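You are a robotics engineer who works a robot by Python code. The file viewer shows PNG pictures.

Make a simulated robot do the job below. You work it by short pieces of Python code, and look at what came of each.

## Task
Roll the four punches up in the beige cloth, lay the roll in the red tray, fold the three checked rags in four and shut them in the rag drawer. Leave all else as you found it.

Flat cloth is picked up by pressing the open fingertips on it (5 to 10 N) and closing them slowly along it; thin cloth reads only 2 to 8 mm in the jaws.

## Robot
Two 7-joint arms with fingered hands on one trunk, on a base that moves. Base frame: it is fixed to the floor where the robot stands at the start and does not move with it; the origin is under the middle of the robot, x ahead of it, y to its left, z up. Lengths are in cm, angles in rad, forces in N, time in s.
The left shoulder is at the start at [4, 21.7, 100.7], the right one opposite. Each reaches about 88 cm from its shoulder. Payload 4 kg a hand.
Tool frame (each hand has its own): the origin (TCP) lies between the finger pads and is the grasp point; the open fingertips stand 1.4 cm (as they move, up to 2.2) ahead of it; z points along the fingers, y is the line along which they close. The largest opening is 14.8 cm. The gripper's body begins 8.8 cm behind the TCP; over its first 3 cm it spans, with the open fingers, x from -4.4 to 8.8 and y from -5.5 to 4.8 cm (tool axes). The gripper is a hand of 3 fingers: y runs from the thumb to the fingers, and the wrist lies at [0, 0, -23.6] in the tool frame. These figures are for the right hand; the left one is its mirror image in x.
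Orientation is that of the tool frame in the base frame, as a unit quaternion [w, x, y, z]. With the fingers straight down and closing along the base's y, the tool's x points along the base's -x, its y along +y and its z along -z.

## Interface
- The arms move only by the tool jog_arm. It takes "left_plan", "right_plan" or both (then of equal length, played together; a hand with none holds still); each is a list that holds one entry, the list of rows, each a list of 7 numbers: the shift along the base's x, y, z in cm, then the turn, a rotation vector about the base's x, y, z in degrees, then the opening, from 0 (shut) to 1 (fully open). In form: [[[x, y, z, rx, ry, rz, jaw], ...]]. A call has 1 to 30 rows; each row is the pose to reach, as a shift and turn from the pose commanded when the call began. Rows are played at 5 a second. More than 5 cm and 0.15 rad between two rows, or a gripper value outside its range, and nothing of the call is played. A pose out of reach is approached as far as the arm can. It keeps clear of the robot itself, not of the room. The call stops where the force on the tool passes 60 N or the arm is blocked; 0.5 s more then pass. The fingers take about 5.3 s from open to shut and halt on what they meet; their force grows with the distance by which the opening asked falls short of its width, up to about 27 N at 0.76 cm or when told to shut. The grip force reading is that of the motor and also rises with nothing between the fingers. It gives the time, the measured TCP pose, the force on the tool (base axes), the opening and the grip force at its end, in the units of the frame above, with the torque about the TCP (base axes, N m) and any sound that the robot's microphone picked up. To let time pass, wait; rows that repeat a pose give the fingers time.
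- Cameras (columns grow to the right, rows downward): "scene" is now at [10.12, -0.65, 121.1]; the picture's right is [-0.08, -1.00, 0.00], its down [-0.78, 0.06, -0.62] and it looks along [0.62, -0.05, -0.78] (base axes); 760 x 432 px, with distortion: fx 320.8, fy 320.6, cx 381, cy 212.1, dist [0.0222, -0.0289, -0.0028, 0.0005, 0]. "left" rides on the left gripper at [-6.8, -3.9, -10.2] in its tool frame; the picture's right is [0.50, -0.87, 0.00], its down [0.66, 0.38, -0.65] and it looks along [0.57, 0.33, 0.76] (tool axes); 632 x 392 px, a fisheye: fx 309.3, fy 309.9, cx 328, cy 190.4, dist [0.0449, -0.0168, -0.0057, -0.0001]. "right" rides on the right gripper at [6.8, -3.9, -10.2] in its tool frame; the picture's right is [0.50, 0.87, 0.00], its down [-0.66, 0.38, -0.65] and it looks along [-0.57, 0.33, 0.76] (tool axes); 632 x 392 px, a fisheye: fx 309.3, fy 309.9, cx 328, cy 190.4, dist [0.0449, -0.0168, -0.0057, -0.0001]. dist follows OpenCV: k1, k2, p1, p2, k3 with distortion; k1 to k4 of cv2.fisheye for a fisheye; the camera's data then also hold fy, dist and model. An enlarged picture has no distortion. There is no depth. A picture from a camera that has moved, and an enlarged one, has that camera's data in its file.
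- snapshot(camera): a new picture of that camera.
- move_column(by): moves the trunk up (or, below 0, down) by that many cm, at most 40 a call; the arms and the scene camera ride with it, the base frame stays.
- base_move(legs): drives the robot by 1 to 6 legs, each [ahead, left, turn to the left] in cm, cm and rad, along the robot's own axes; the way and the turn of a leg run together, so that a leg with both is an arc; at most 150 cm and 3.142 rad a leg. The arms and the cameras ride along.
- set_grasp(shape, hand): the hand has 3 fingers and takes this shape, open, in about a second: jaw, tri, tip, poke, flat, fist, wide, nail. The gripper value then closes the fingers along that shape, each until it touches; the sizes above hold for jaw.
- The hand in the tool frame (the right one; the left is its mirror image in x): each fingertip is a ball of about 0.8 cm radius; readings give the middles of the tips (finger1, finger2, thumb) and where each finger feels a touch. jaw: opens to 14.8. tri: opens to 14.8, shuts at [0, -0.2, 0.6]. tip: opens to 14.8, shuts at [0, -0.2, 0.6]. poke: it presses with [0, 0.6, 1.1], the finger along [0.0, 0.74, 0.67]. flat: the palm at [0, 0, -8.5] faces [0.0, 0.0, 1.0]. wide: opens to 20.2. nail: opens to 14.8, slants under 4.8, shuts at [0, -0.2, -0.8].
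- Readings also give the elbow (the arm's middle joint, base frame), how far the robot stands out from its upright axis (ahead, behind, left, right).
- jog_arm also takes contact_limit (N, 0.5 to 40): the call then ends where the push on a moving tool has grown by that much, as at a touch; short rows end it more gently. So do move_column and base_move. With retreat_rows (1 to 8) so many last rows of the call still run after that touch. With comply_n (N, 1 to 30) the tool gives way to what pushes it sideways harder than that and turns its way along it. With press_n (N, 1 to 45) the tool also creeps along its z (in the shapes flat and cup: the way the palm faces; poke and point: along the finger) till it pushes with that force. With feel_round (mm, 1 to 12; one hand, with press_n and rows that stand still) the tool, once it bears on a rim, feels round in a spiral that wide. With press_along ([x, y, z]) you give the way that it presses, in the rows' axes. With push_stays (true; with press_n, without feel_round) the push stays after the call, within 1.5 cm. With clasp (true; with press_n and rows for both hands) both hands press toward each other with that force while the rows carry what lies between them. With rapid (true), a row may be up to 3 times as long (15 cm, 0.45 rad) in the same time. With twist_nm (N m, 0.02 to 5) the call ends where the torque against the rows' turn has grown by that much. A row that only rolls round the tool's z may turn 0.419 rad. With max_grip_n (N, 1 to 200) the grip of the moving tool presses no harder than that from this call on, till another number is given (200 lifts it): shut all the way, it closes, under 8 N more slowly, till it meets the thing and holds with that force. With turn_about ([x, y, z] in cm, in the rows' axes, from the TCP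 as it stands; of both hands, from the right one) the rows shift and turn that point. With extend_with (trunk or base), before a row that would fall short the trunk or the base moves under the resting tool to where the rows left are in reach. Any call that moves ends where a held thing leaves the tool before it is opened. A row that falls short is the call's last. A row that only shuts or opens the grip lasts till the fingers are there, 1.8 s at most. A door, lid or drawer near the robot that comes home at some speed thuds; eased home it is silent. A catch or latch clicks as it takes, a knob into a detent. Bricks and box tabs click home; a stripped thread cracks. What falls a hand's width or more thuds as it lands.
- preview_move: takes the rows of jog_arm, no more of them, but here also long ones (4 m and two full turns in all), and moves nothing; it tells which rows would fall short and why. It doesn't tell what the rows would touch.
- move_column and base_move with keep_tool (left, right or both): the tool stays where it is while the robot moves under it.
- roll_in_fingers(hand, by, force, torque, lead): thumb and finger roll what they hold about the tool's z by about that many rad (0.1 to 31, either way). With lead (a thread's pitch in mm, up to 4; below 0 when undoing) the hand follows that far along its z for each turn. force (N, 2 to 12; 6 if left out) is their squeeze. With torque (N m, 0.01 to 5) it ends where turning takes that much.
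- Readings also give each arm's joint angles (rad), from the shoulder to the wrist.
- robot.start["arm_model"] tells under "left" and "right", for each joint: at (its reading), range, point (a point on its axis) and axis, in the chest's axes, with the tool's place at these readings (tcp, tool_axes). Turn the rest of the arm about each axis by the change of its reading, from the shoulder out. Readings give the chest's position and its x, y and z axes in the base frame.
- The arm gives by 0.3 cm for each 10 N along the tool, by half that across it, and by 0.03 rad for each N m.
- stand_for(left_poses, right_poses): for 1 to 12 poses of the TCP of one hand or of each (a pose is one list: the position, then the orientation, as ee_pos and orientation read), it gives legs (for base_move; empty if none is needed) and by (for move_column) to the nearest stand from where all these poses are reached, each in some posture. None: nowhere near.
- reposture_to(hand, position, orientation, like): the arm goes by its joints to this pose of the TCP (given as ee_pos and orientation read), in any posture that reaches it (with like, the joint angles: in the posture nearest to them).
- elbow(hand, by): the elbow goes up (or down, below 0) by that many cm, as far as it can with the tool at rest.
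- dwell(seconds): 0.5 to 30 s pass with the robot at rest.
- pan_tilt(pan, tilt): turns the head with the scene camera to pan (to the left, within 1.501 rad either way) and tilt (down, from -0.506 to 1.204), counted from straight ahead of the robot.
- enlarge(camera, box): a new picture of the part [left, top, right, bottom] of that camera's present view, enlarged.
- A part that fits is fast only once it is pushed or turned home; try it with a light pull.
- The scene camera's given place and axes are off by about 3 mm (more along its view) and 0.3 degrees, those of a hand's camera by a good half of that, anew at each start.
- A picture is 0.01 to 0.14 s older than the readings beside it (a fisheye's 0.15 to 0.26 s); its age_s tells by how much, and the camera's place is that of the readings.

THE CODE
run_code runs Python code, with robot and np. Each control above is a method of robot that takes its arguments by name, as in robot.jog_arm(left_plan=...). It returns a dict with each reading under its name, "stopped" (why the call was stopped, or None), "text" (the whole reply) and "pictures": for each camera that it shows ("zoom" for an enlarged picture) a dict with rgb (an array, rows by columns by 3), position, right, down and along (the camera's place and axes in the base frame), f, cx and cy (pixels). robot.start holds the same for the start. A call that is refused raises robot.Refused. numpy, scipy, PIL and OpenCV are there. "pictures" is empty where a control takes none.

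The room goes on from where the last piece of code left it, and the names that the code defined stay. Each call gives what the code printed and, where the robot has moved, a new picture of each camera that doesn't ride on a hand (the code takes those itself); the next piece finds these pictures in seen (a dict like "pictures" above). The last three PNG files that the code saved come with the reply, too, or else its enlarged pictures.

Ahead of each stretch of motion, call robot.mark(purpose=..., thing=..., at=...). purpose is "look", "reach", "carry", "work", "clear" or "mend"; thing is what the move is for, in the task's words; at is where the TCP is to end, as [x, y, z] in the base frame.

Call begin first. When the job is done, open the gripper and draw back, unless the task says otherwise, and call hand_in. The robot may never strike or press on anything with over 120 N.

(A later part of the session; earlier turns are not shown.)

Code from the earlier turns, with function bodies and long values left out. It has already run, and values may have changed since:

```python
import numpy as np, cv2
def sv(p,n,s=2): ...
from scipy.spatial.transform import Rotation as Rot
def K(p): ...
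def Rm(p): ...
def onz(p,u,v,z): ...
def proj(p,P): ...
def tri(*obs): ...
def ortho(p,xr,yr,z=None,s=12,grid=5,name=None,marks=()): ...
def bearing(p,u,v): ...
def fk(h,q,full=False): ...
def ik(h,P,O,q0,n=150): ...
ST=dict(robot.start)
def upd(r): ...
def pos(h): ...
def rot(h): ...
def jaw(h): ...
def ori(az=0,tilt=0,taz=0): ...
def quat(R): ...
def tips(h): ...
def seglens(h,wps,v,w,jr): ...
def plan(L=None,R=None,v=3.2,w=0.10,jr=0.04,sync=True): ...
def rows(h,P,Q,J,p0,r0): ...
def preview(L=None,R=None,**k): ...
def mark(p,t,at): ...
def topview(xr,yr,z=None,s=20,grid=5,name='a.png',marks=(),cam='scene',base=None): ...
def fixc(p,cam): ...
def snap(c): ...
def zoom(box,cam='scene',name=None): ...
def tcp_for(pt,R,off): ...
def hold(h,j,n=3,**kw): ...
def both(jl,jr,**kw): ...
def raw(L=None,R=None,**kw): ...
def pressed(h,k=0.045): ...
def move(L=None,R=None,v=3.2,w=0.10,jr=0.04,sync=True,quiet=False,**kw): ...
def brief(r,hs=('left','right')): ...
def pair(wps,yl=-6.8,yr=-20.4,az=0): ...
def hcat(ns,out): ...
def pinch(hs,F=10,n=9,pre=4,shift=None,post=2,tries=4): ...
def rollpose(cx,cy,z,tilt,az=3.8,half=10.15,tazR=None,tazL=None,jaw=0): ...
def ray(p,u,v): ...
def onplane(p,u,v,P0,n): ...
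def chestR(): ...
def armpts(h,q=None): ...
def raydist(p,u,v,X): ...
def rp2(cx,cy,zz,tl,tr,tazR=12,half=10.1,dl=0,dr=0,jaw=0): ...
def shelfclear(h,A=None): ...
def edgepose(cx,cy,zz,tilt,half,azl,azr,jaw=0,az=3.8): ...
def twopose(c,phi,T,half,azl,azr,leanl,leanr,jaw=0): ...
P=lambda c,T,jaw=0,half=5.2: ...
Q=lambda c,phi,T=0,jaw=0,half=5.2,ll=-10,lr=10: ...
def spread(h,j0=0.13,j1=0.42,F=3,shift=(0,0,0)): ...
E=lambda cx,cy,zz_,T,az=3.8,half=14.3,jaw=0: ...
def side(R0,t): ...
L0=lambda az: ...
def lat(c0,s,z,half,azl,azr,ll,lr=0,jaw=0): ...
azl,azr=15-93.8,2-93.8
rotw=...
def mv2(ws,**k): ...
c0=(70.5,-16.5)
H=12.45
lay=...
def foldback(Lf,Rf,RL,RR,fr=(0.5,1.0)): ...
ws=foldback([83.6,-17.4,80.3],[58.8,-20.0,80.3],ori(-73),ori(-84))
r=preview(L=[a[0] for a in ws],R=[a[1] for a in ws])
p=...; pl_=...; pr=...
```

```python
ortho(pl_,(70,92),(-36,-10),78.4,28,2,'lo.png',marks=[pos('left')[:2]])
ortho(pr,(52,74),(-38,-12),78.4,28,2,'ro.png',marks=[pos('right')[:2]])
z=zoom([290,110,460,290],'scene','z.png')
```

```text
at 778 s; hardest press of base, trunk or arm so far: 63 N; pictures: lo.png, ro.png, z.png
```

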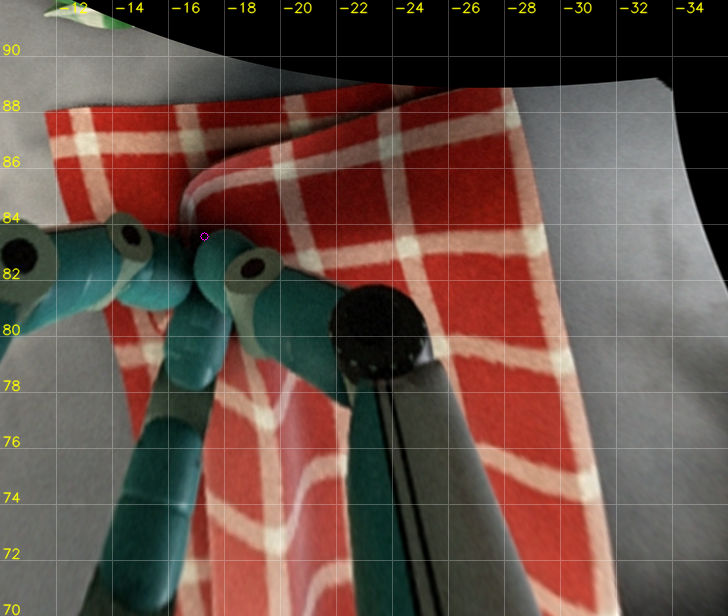

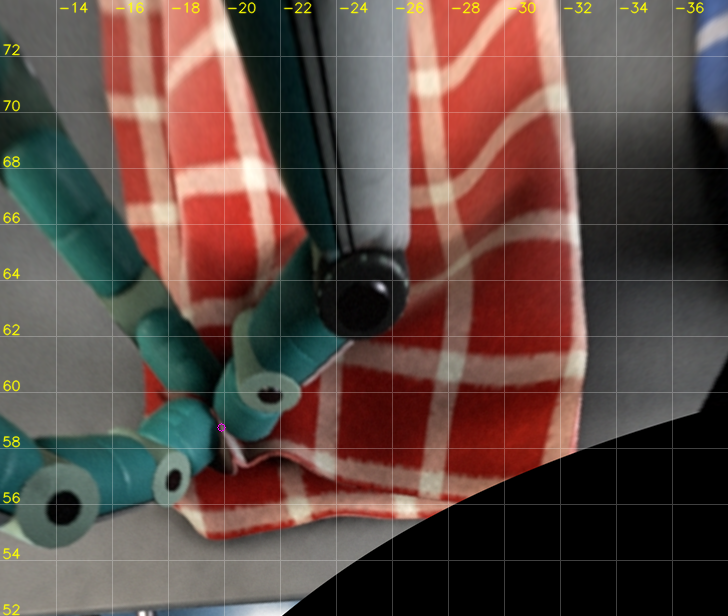

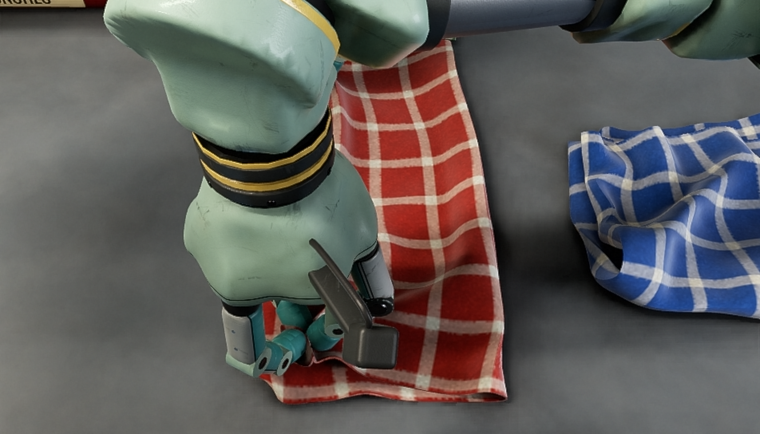

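```python
mark('work','red checked rag',[83.7,-16,79.9])
move(L=[([83.7,-16.0,79.85],ori(-73),0)],R=[([58.65,-19.2,79.85],ori(-84),0)],v=0.8)
mark('clear','red checked rag',[83.7,-16,86])
spread(['left','right'],shift={'left':(0.5,0.4,0),'right':(-0.5,0.3,0)})
move(L=[(pos('left')+[0,0,5.5],rot('left'),0.42)],R=[(pos('right')+[0,0,5.5],rot('right'),0.42)],v=2.0)
pl_=snap('left'); sv(pl_,'l.png',1.4)
pr=snap('right'); sv(pr,'r.png',1.4)
```

```text
hardest press of base, trunk or arm so far: 63 N | stops so far: 2
l t 778.9 pos [83.71, -16.03, 79.91] F [-1.1, -0.6, 1.1] w 1.3 g 27.3 tipz [79.69 79.65 79.67]
r t 778.9 pos [58.69, -19.23, 79.91] F [1.8, 0.1, 0.4] w 1.72 g 26.5 tipz [79.81 79.74 79.6 ]
hardest press of base, trunk or arm so far: 63 N | stops so far: 2
l t 785.2 pos [84.25, -15.6, 79.76] F [0.3, 0.4, 2.0] w 6.34 g 0.1 tipz [79.17 79.1  79.16]
r t 785.2 pos [58.13, -18.92, 79.59] F [-0.3, 0.7, 0.5] w 5.1 g 2.6 tipz [79.13 79.24 79.16]
hardest press of base, trunk or arm so far: 63 N | stops so far: 2
l t 786.8 pos [84.19, -15.62, 85.25] F [0.5, 0.3, -0.4] w 6.27 g 0.0 tipz [84.66 84.64 84.65]
r t 786.8 pos [58.11, -18.91, 85.2] F [0.6, 0.4, -0.1] w 6.2 g 0.1 tipz [84.59 84.68 84.56]
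at 787 s; hardest press of base, trunk or arm so far: 63 N; pictures: scene, l.png, r.png
```

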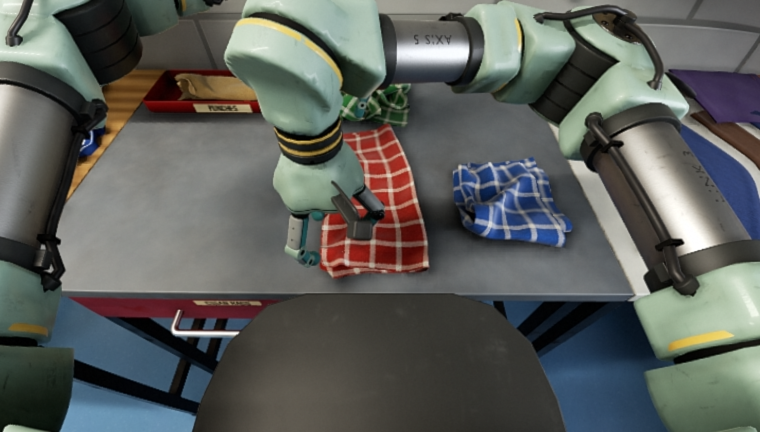

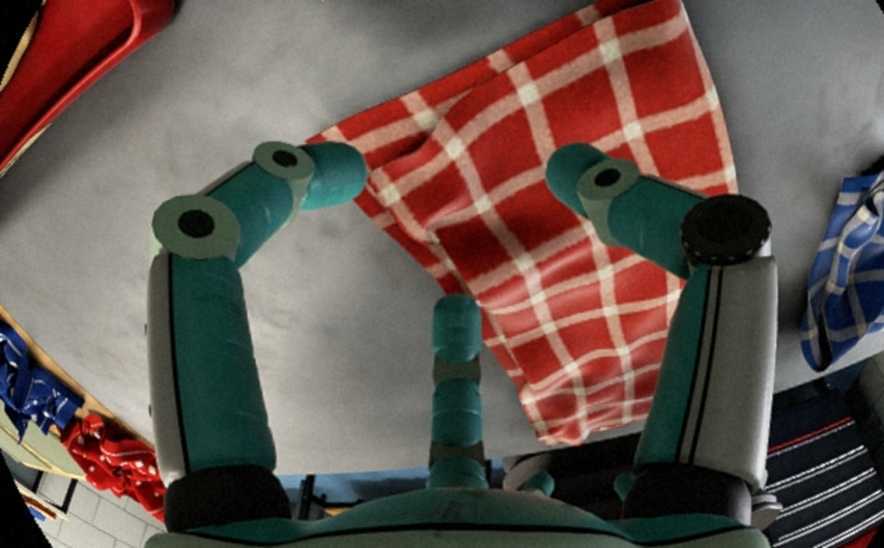

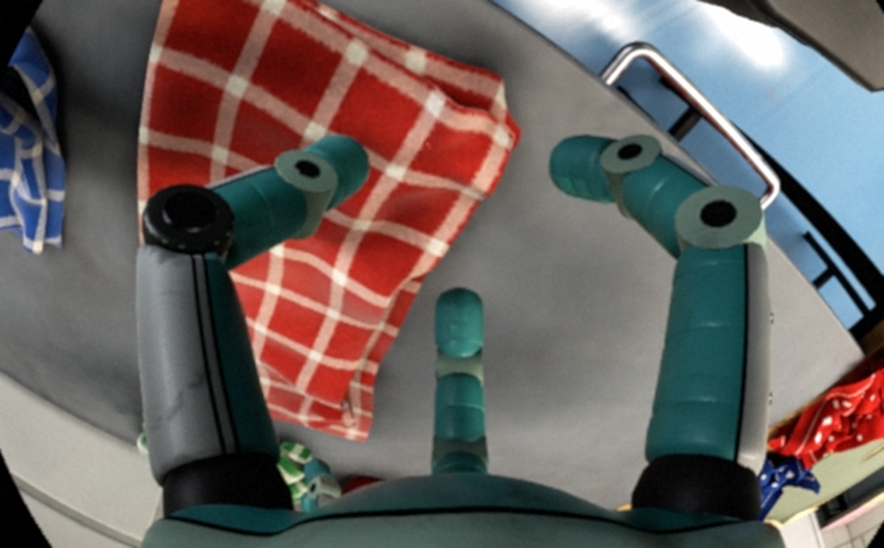

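```python
Lw=[([85.5,-12,89],ori(-35,4,0),0.36),([88.5,-9,90],ori(10,10,0),0.31)]
Rw=[([72,-27,90],ori(-50,3,0),0.36),([90.5,-29,88],ori(-6,10,10),0.31)]
r=preview(L=Lw,R=Rw)
if 'every row is in reach' in r['text']:
    mark('reach','green checked rag',[90.5,-29,88])
    move(L=Lw,R=Rw,v=3.0)
    print(shelfclear('left'),shelfclear('right'))
    pl_=snap('left'); sv(pl_,'l.png',1.4)
    pr=snap('right'); sv(pr,'r.png',1.4)
    z=zoom([290,35,450,155],'scene','z.png')
```

```text
15 rows: every row is in reach
left fingertips at the last pose, as now bent (base frame): [[86.0, -5.9, 89.1], [87.2, -12.6, 89.2], [92.4, -8.2, 90.1]]
right fingertips at the last pose, as now bent (base frame): [[88.4, -32.0, 86.9], [89.0, -25.4, 87.2], [94.5, -29.4, 88.0]]
hardest press of base, trunk or arm so far: 63 N | stops so far: 2
l t 790.9 pos [88.58, -8.97, 90.0] F [0.2, 1.0, -1.1] w 4.53 g 0.1 tipz [89.06 89.2  89.95]
r t 790.9 pos [90.62, -29.01, 87.97] F [-0.1, 0.0, 1.0] w 4.6 g 0.1 tipz [86.98 87.27 87.96]
[8.5, 45.4] [39.2, 12.2]
at 791 s; hardest press of base, trunk or arm so far: 63 N; pictures: scene, l.png, r.png, z.png
```

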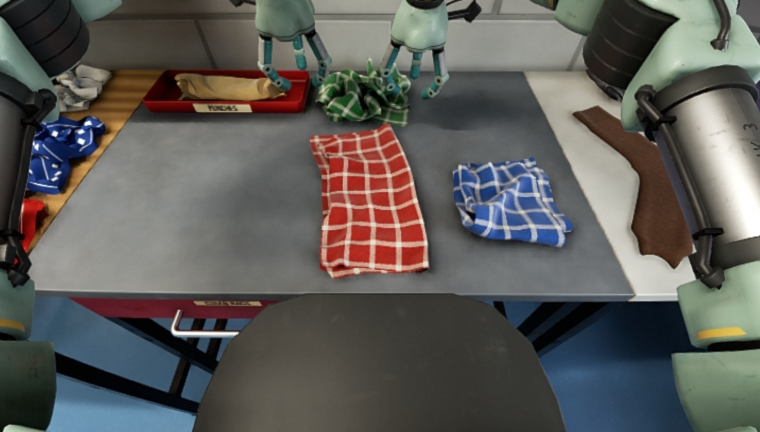

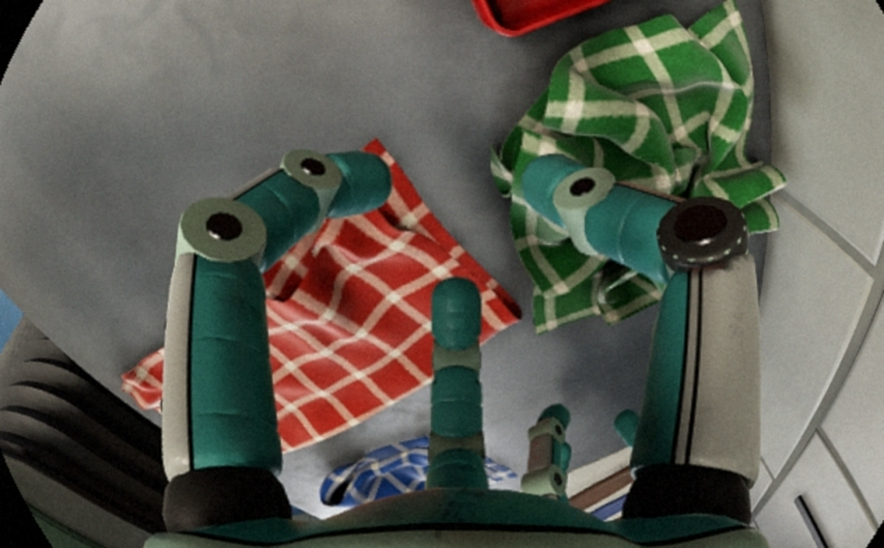

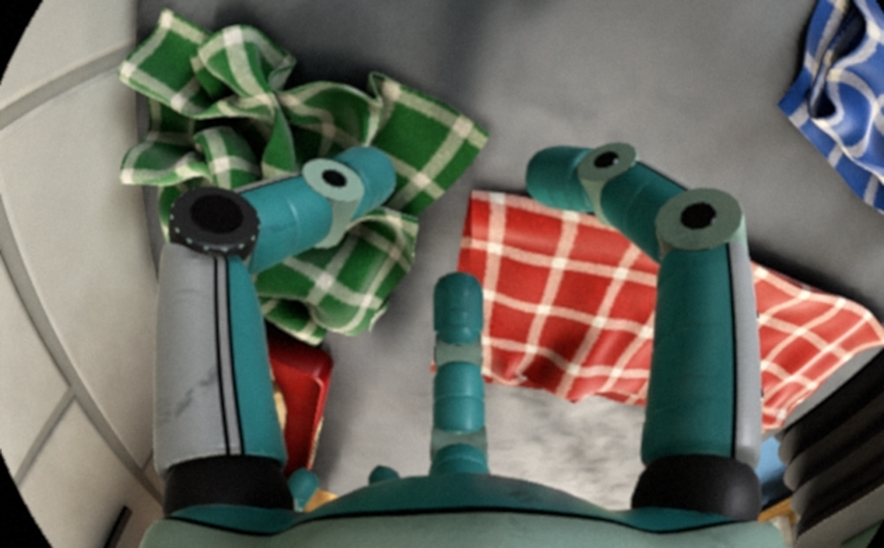

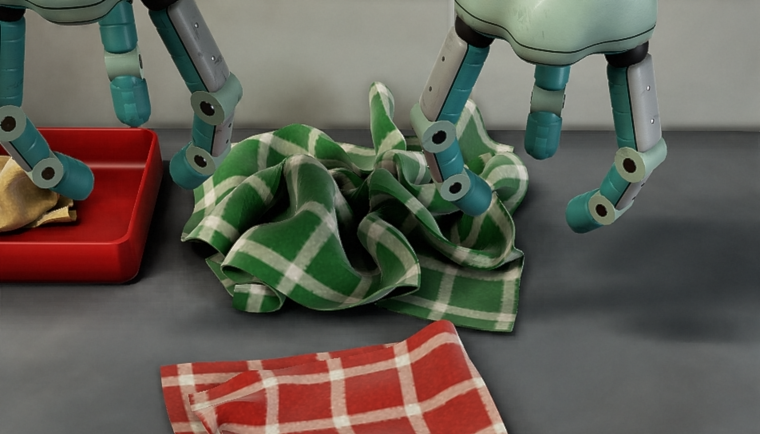

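```python
zs=zoom([312,88,372,128],'scene','z.png')
zl=zoom([335,0,565,245],'left','zl.png')
zr=zoom([80,0,360,260],'right','zr.png')
```

```text
at 791 s; hardest press of base, trunk or arm so far: 63 N; pictures: z.png, zl.png, zr.png
```

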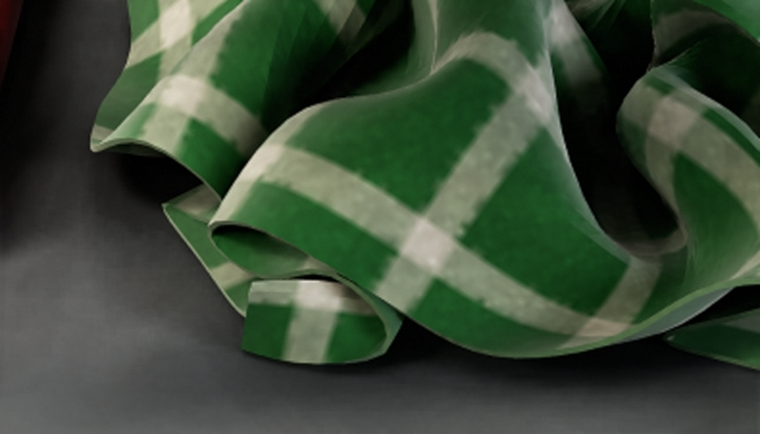

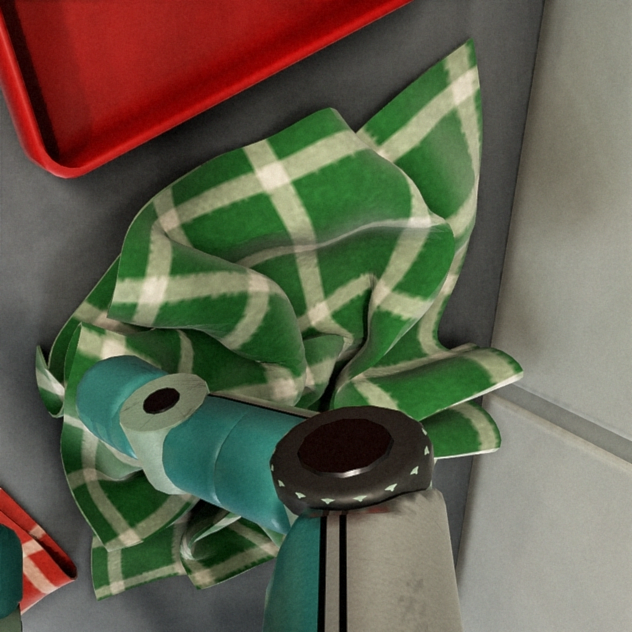

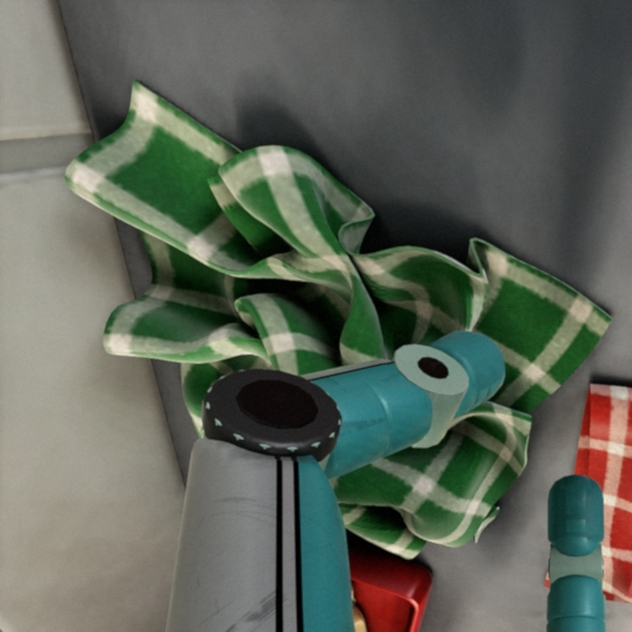

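```python
ortho(zr,(86,104),(-34,-14),78.2,36,2,'ro.png')
print(onz(zr,611,319,78.2), tri((zr,611,319),(z,513,332)), tri((zl,93,598),(z,513,332)))
print('flap',tri((zl,38,346),(zs,250,283)),tri((zl,58,415),(zs,398,322)))
for t in (4,6,8):
    preview(R=[([93.2,-26.3,80.0],ori(-8,t,20),0.31)])
```

```text
[ 90.42653815 -28.5003343   78.2       ] (array([ 90.39, -28.61,  78.11]), [0.14, 0.14]) (array([ 90.08, -28.65,  78.1 ]), [0.16, 0.16])
flap (array([ 91.67, -12.03,  79.1 ]), [0.42, 0.42]) (array([ 91.4 , -15.24,  78.81]), [0.07, 0.07])
3 rows: right hand would fall short: row 3 (row 3: the arm is stretched; short by 1.1 cm and 0.017 rad; no clear posture reaches the last pose from here; it does with the base 10.0 cm ahead and 0.0 to the left; it does with the tool turned by [-0.035, -0.262, 0.0] rad about the base axes; with extend_with the robot looks for a place from which the rows are in reach)
right fingertips at the last pose, as now bent (base frame): [[91.2, -28.7, 79.2], [92.1, -23.4, 79.4], [96.2, -26.7, 79.6]]
3 rows: every row is in reach
right fingertips at the last pose, as now bent (base frame): [[91.2, -28.7, 79.1], [92.1, -23.4, 79.4], [96.2, -26.7, 79.7]]
3 rows: every row is in reach
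right fingertips at the last pose, as now bent (base frame): [[91.3, -28.7, 79.0], [92.1, -23.4, 79.4], [96.3, -26.7, 79.8]]
at 791 s; hardest press of base, trunk or arm so far: 63 N; pictures: scene, ro.png
```

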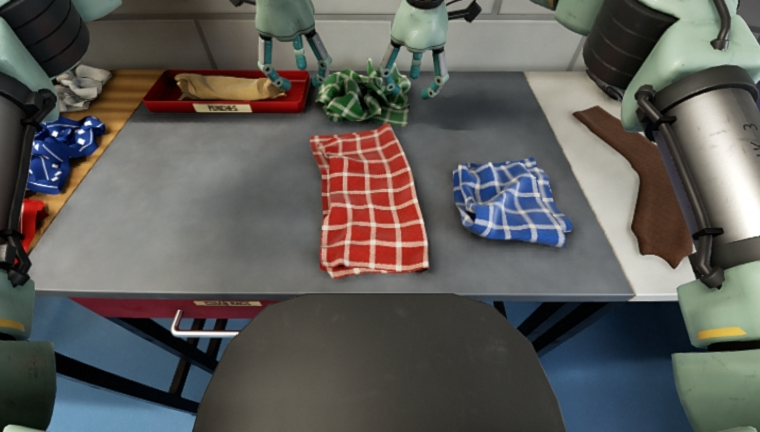

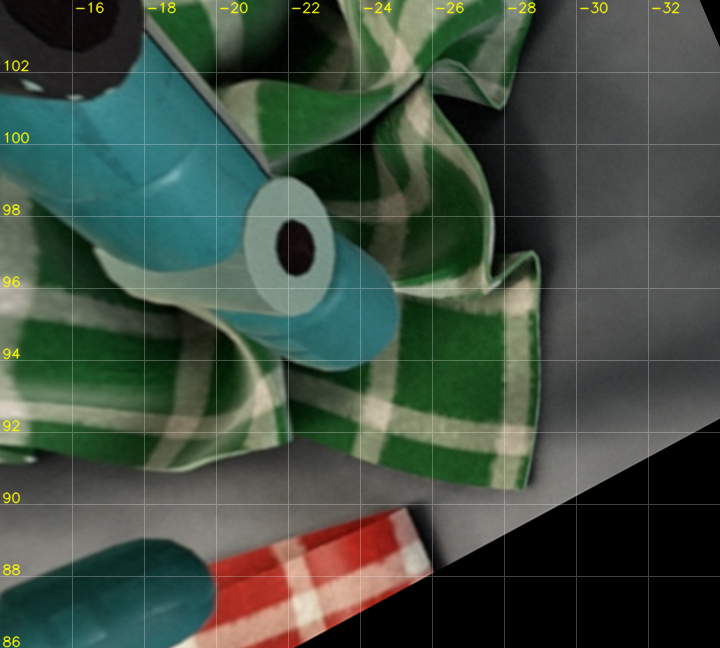

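```python
p=snap('scene')
for uv in [(305,294),(455,294),(265,305),(247,321),(232,337),(213,380),(195,431),(495,306),(526,337)]:
    print(uv,onz(p,*uv,89).round(1))
print([ (k,ST[k]) for k in ST if 'stand' in k or 'robot' in k or 'chest' in k])
```

```text
(305, 294) [ 47.3 -18.8  89. ]
(455, 294) [ 48.5 -34.2  89. ]
(265, 305) [ 45.8 -15.   89. ]
(247, 321) [ 44.1 -13.7  89. ]
(232, 337) [ 42.5 -12.8  89. ]
(213, 380) [ 38.7 -12.5  89. ]
(195, 431) [ 34.9 -12.5  89. ]
(495, 306) [ 47.5 -38.2  89. ]
(526, 337) [ 44.6 -40.7  89. ]
[('robot x, y, heading', [24.54, -27.89, 0.071]), ('stands out', [72.0, 28.0, 38.0, 31.0]), ('chest position', [25.13, -27.99, 99.94]), ('chest axes', [[0.9971, 0.0753, -0.0057], [-0.0753, 0.9972, -0.0004], [0.0056, 0.0008, 1.0]])]
at 791 s; hardest press of base, trunk or arm so far: 63 N; pictures: none, as the robot has not moved
```

```python
mark('reach','green checked rag',[92.7,-26.3,82])
r=upd(robot.base_move(legs=[[2.7,0,0]]));brief(r);print(ST['robot x, y, heading'])
Rw=[([92.5,-26.4,83.0],ori(-18,0.5,20),0.29)]
r=preview(R=Rw+[([92.7,-26.3,79.3],ori(-18,0.5,20),0.29)])
if 'every row is in reach' in r['text']:
    move(R=Rw,v=2.2)
    pr=snap('right'); sv(pr,'r.png',1.4)
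    ortho(pr,(86,104),(-34,-14),78.2,36,2,'ro.png',marks=[t[:2] for t in tips('right')])
```

```text
hardest press of base, trunk or arm so far: 63 N | stops so far: 2
l t 792.5 pos [91.29, -8.77, 90.05] F [0.4, 0.3, -1.3] w 4.64 g 0.1 tipz [89.11 89.25 90.  ]
r t 792.5 pos [93.31, -28.76, 88.0] F [0.0, -0.6, 0.7] w 4.6 g 0.0 tipz [87.01 87.3  87.99]
[27.43, -27.95, 0.075]
5 rows: every row is in reach
right fingertips at the last pose, as now bent (base frame): [[90.4, -28.4, 78.6], [92.1, -23.3, 78.7], [95.7, -27.3, 78.7]]
hardest press of base, trunk or arm so far: 63 N | stops so far: 2
r t 794.6 pos [92.51, -26.46, 82.98] F [0.4, 0.4, 0.0] w 4.27 g 0.0 tipz [82.38 82.36 82.38]
at 795 s; hardest press of base, trunk or arm so far: 63 N; pictures: scene, r.png, ro.png
```

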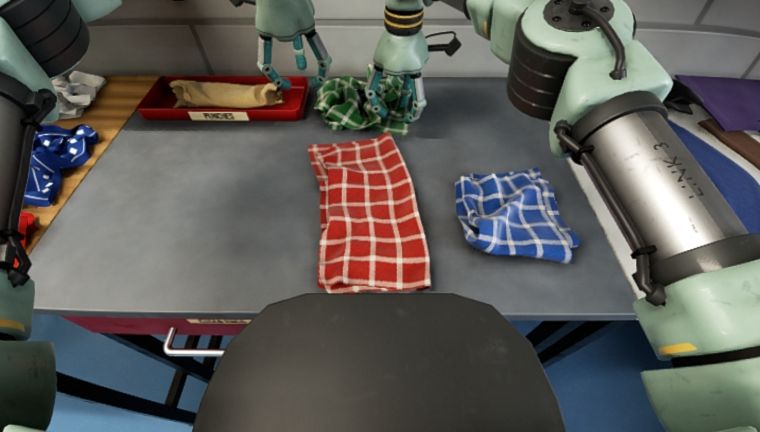

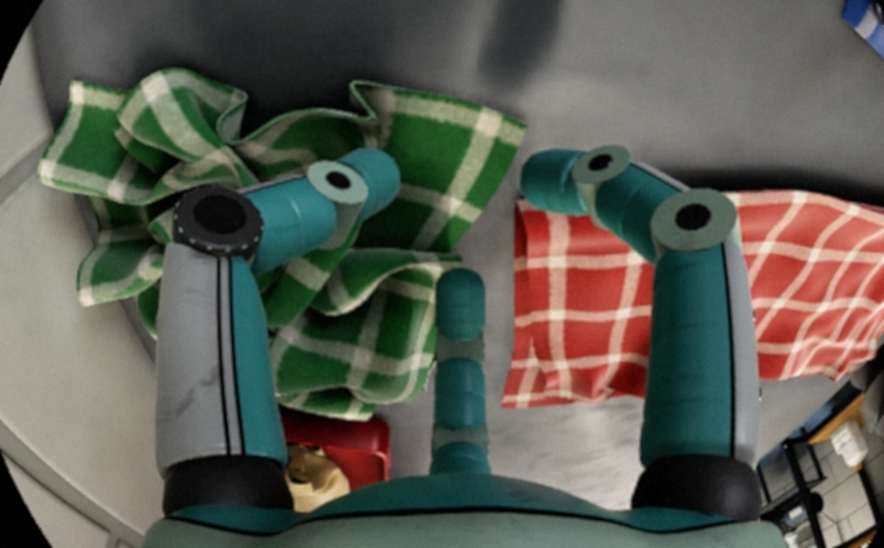

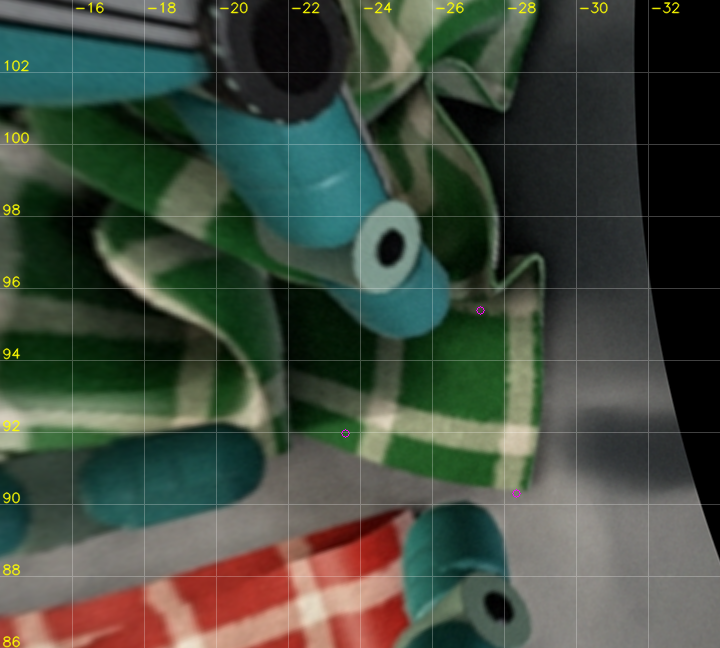

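```python
mark('reach','green checked rag',[92.75,-26.4,79.8])
move(R=[([91.9,-26.55,80.5],ori(-18,0.5,20),0.29),([92.75,-26.4,79.8],ori(-18,0.5,20),0.29,3)],v=1.3)
pr=snap('right'); sv(pr,'r0.png',1.3)
pinch(['right'],n=11)
pr=snap('right'); sv(pr,'r1.png',1.3)
z=zoom([290,55,450,175],'scene','z.png')
```

```text
hardest press of base, trunk or arm so far: 63 N | stops so far: 2
r t 796.1 pos [92.7, -26.4, 79.79] F [0.3, 0.2, 0.2] w 4.27 g 0.1 tipz [79.2  79.17 79.18]
hardest press of base, trunk or arm so far: 63 N | stops so far: 2
r t 801.7 pos [92.77, -26.43, 79.24] F [1.6, 0.6, 10.2] w 1.89 g 26.7 tipz [79.04 79.01 79.1 ]
right [[0.72, 0.49, 0.19], [-0.76, 0.52, 0.23], [0.05, -1.0, 0.15]]
at 802 s; hardest press of base, trunk or arm so far: 63 N; pictures: scene, r0.png, r1.png, z.png
```

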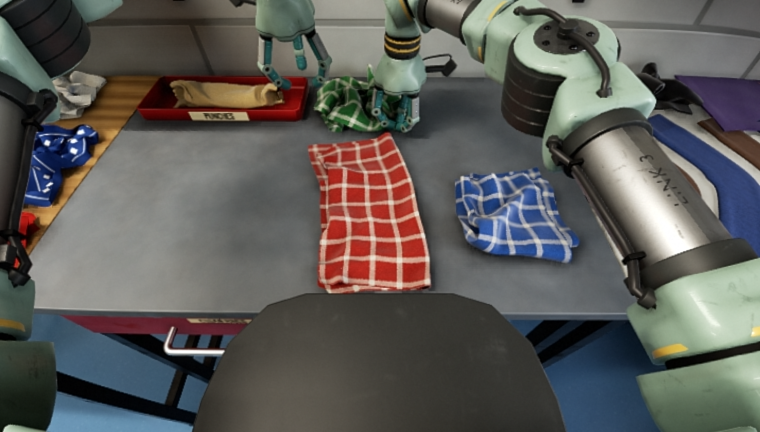

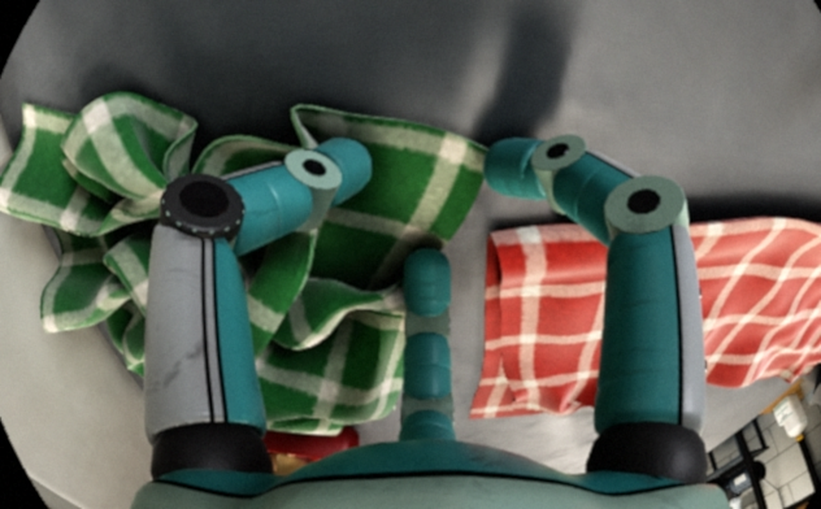

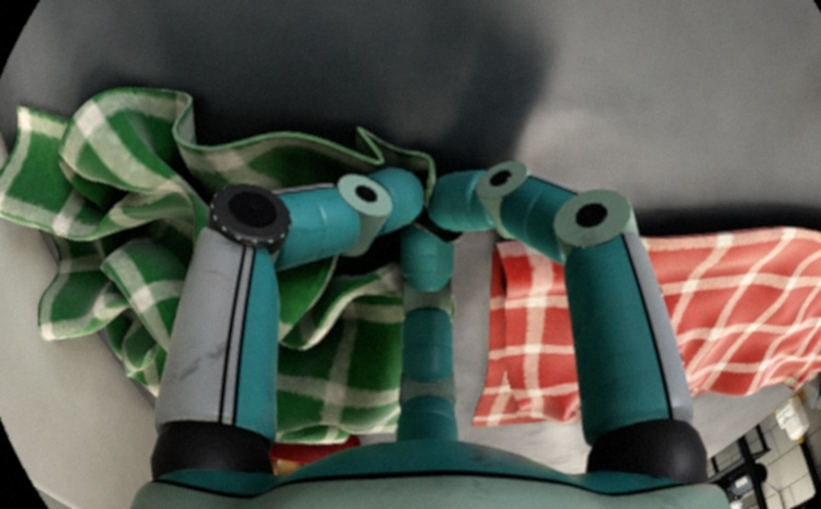

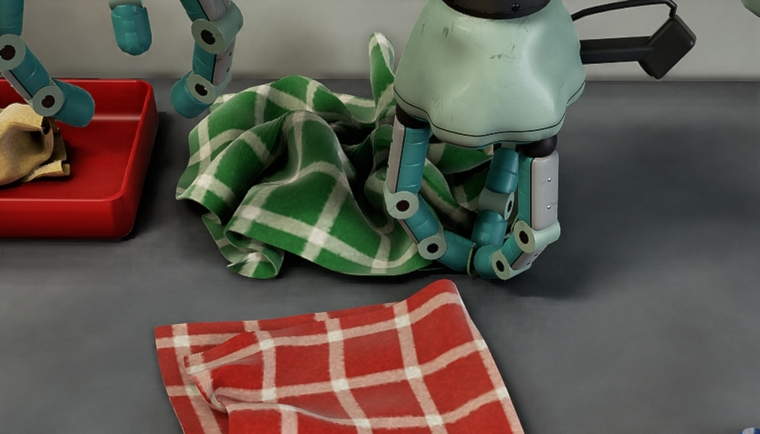

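```python
Rw=[([92.9,-29,83],ori(-16,1,10),0),([93,-40,88],ori(-12,2,10),0)]
r=preview(R=Rw)
if 'every row is in reach' in r['text']:
    mark('work','green checked rag',[93,-40,88])
    move(R=Rw,v=2.0)
    print(shelfclear('right'))
    pl_=snap('left'); sv(pl_,'l.png',1.4)
    z=zoom([300,55,480,175],'scene','z.png')
```

```text
6 rows: every row is in reach
right fingertips at the last pose, as now bent (base frame): [[92.3, -40.5, 87.3], [92.6, -39.0, 87.3], [93.9, -40.1, 87.3]]
hardest press of base, trunk or arm so far: 63 N | stops so far: 2
r t 804.8 pos [92.91, -39.94, 88.0] F [0.3, 0.2, 0.1] w 1.76 g 26.8 tipz [87.85 87.8  87.76]
[49.5, 4.3]
at 805 s; hardest press of base, trunk or arm so far: 63 N; pictures: scene, l.png, z.png
```

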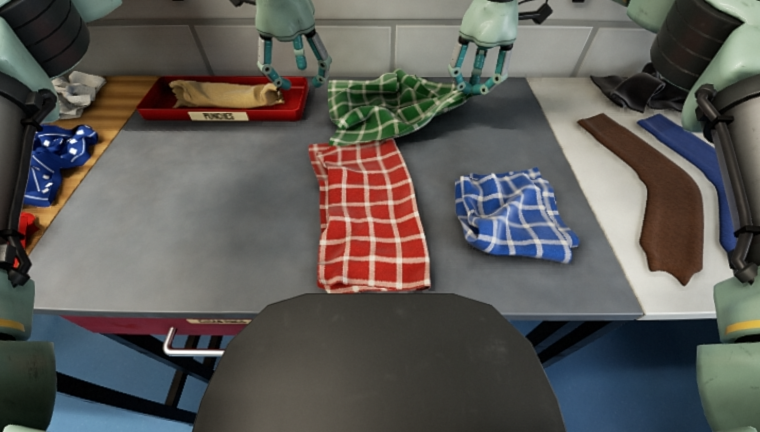

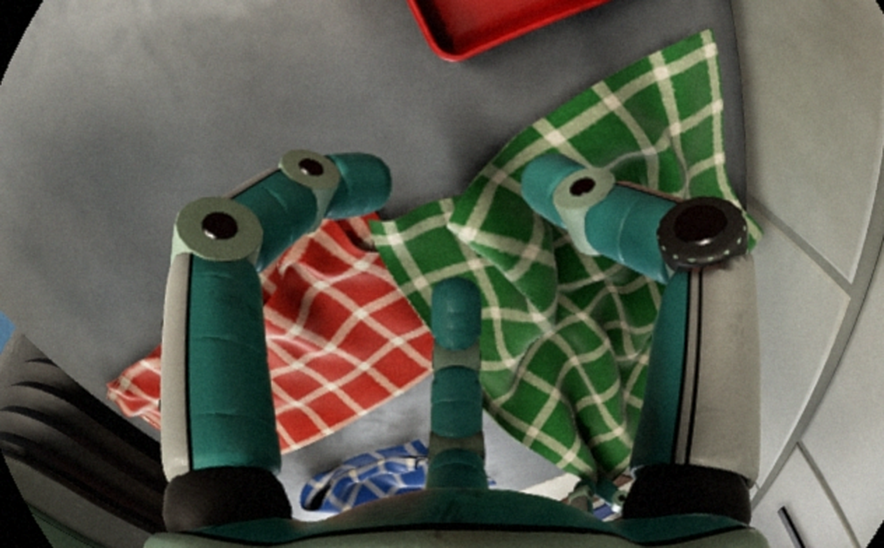

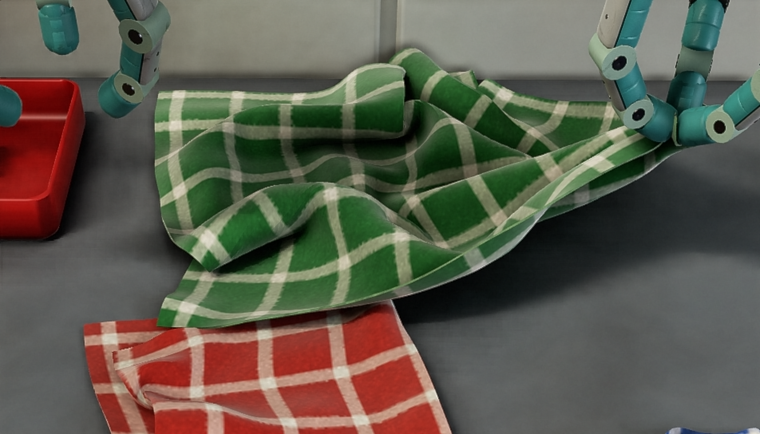

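```python
print(tri((pl_,371/1.4,222/1.4),(z,157,325)))
ortho(z,(82,102),(-30,-8),78.6,34,2,'o.png')
ortho(pl_,(82,102),(-30,-8),78.6,34,2,'lo.png')
```

```text
(array([ 86.  , -13.32,  78.23]), [0.06, 0.06])
at 805 s; hardest press of base, trunk or arm so far: 63 N; pictures: o.png, lo.png
```

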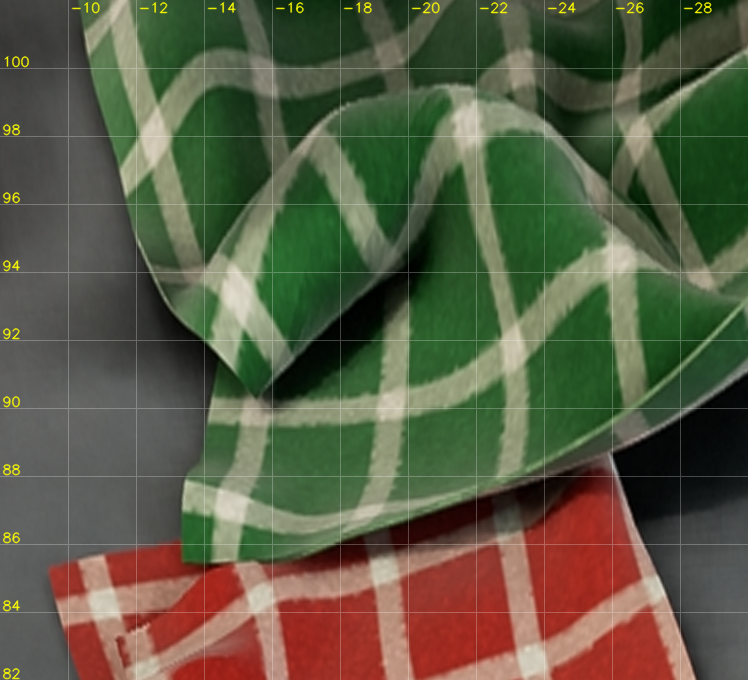

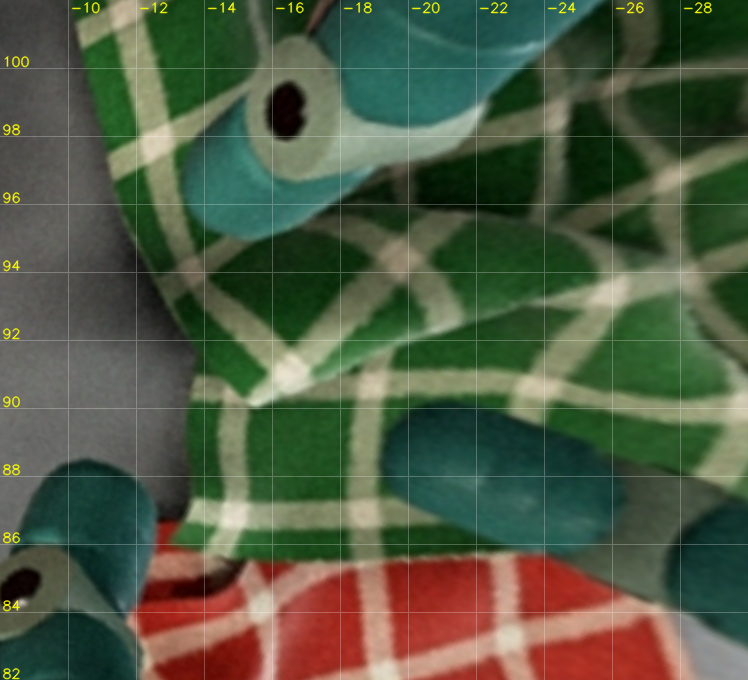

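```python
def at_thumb(T,R_,j): 
    return (np.array(T,float)-R_.apply([0,-(0.8+7.4*j),0.6]),R_,j)
j=0.29
Lw=[at_thumb([88.7,-14.5,84],ori(15,10,195),j),at_thumb([88.5,-15.3,79.9],ori(15,16,195),j),at_thumb([89.0,-15.3,79.22],ori(15,15,195),j)+(2,),
    at_thumb([90.6,-15.3,79.2],ori(15,10,195),j)+(3,),at_thumb([91.7,-15.25,79.2],ori(15,0,195),j)+(3,)]
print([w[0].round(1) for w in Lw])
r=preview(L=Lw,v=2.0)
if 'every row is in reach' in r['text']:
    mark('reach','green checked rag',Lw[-1][0])
    move(L=Lw,v=2.0)
    print(shelfclear('left'))
    pl_=snap('left'); sv(pl_,'l.png',1.4)
    z=zoom([290,75,420,165],'scene','z.png')
```

```text
[array([ 86. , -15.2,  85.1]), array([ 85.9, -16. ,  81.3]), array([ 86.4, -16. ,  80.6]), array([ 87.9, -16. ,  80.3]), array([ 88.9, -16. ,  79.8])]
15 rows: every row is in reach
left fingertips at the last pose, as now bent (base frame): [[86.6, -13.7, 79.2], [87.9, -18.9, 79.2], [91.8, -15.1, 79.2]]
hardest press of base, trunk or arm so far: 63 N | stops so far: 2
l t 809.1 pos [88.81, -15.92, 79.81] F [0.3, 0.6, 0.0] w 4.44 g 0.1 tipz [79.29 79.22 79.23]
[12.1, 38.9]
at 810 s; hardest press of base, trunk or arm so far: 63 N; pictures: scene, l.png, z.png
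```

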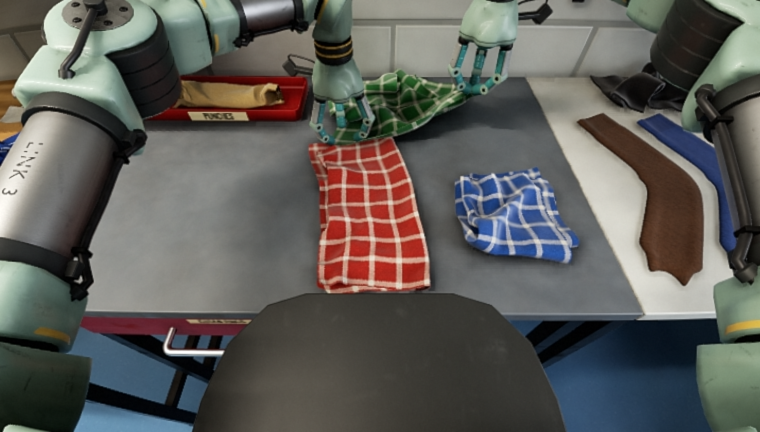

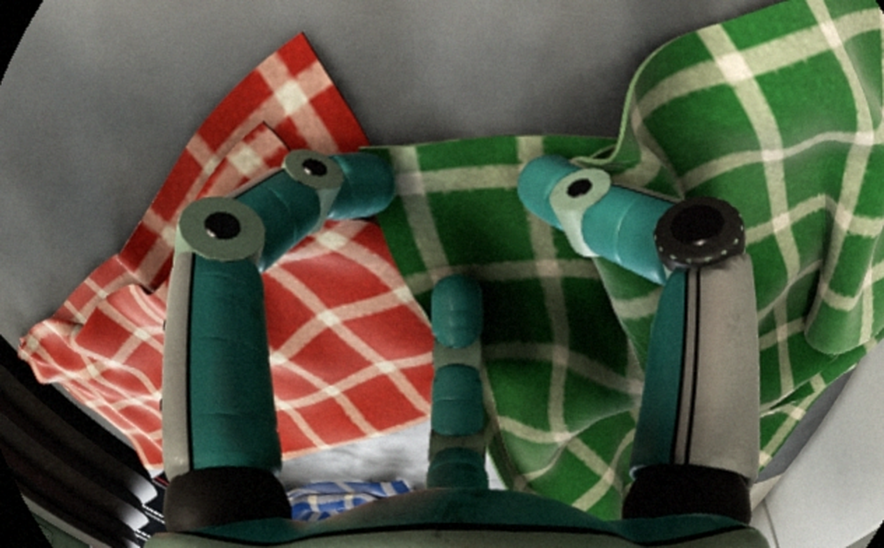

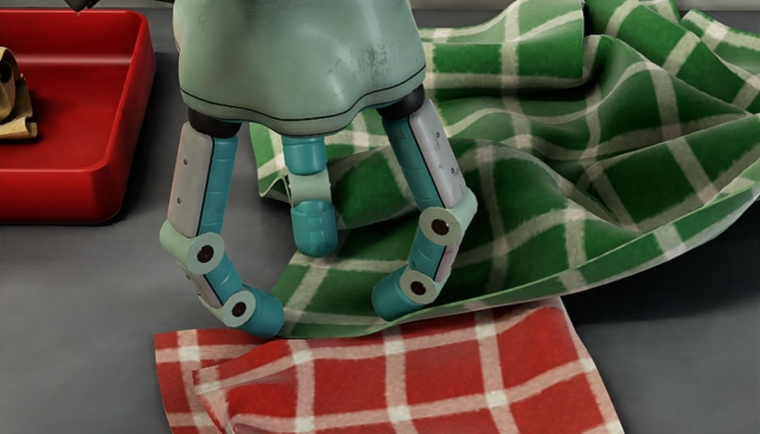

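```python
move(L=[([89.15,-16.05,79.8],ori(15),0.29)],v=1.0,quiet=True)
pinch(['left'],n=11,shift={'left':(0.4,-0.1,0)})
pl_=snap('left'); sv(pl_,'l.png',1.4)
z=zoom([290,75,420,165],'scene','z.png')
```

```text
hardest press of base, trunk or arm so far: 63 N | stops so far: 2
l t 815.9 pos [89.46, -16.17, 79.19] F [-1.3, 0.1, 10.1] w 1.76 g 26.8 tipz [79.13 79.06 79.06]
left [[-0.5, 0.15, 0.06], [1.05, 0.26, 0.14], [-0.01, -0.74, 0.13]]
at 816 s; hardest press of base, trunk or arm so far: 63 N; pictures: scene, l.png, z.png
```

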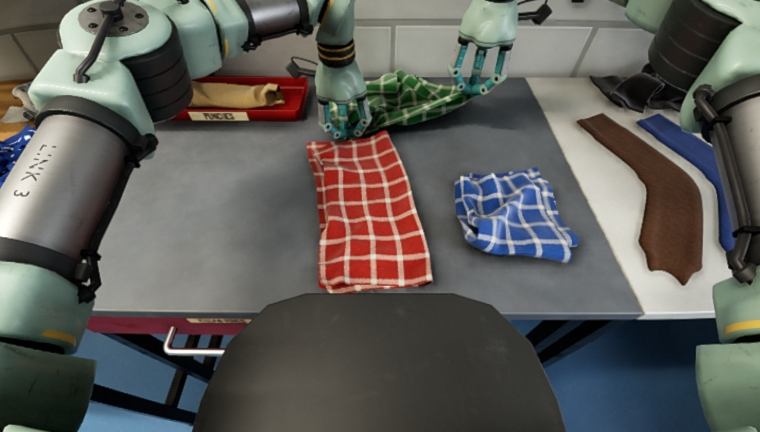

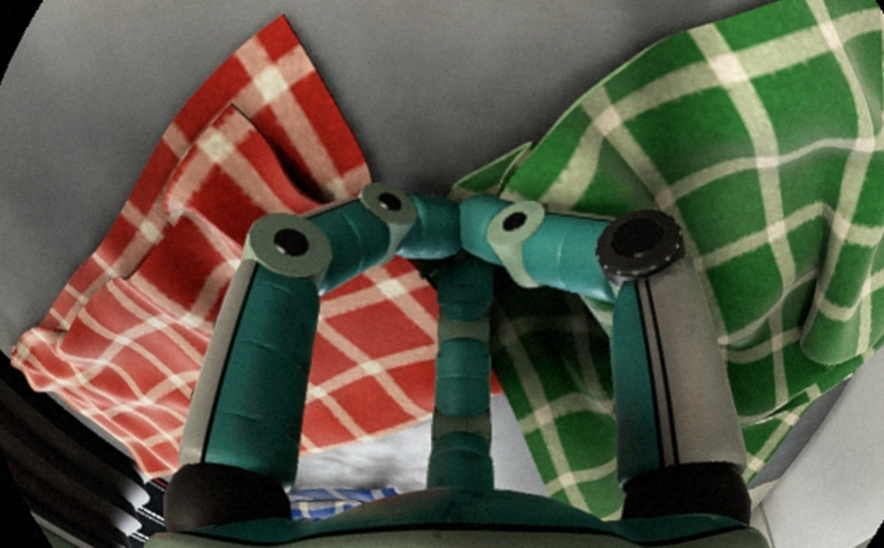

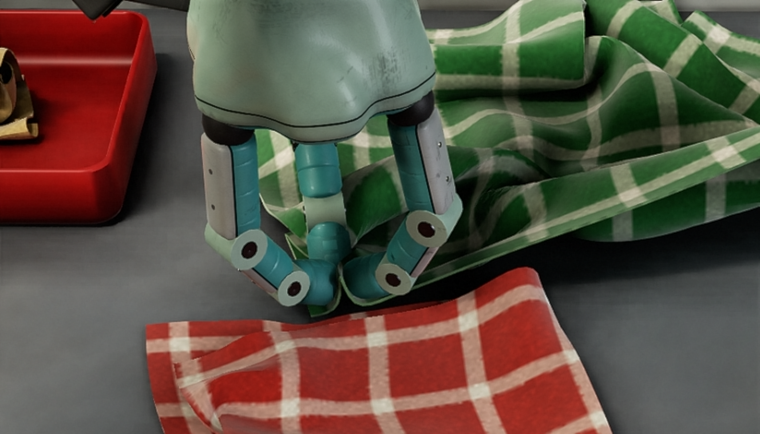

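```python
ws=[(([89.7,-15,88],ori(15,4,0),0),([92,-39.5,92],ori(-12,5,5),0)),
    (([89.3,-12.7,100],ori(15,14,0),0),([91,-38.2,100.5],ori(-12,14,4),0)),
    (([87,-11,112.5],ori(15,23,4),0),([88.7,-36.7,112.5],ori(-12,23,4),0))]
r=preview(L=[a[0] for a in ws],R=[a[1] for a in ws])
if 'every row is in reach' in r['text']:
    mark('work','green checked rag',ws[-1][0][0])
    mv2(ws,v=2.4)
    print(shelfclear('left'),shelfclear('right'))
    p=snap('scene'); sv(p,'s.png',1.5)
    pl_=snap('left'); sv(pl_,'l.png',1.4)
    pr=snap('right'); sv(pr,'r.png',1.4)
```

```text
11 rows: every row is in reach
left fingertips at the last pose, as now bent (base frame): [[86.7, -10.6, 111.9], [87.1, -12.0, 111.8], [87.8, -10.8, 112.2]]
right fingertips at the last pose, as now bent (base frame): [[88.3, -37.2, 112.2], [88.7, -35.7, 112.2], [89.8, -36.9, 112.6]]
hardest press of base, trunk or arm so far: 63 N | stops so far: 2
l t 819.5 pos [87.04, -10.99, 112.36] F [0.6, -1.7, -2.0] w 1.72 g 27.1 tipz [112.21 112.21 112.48]
r t 819.5 pos [88.74, -36.66, 112.4] F [-1.0, 1.6, 1.2] w 1.76 g 26.7 tipz [112.06 112.12 112.54]
[15.8, 44.3] [48.0, 14.0]
at 820 s; hardest press of base, trunk or arm so far: 63 N; pictures: scene, s.png, l.png, r.png
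```

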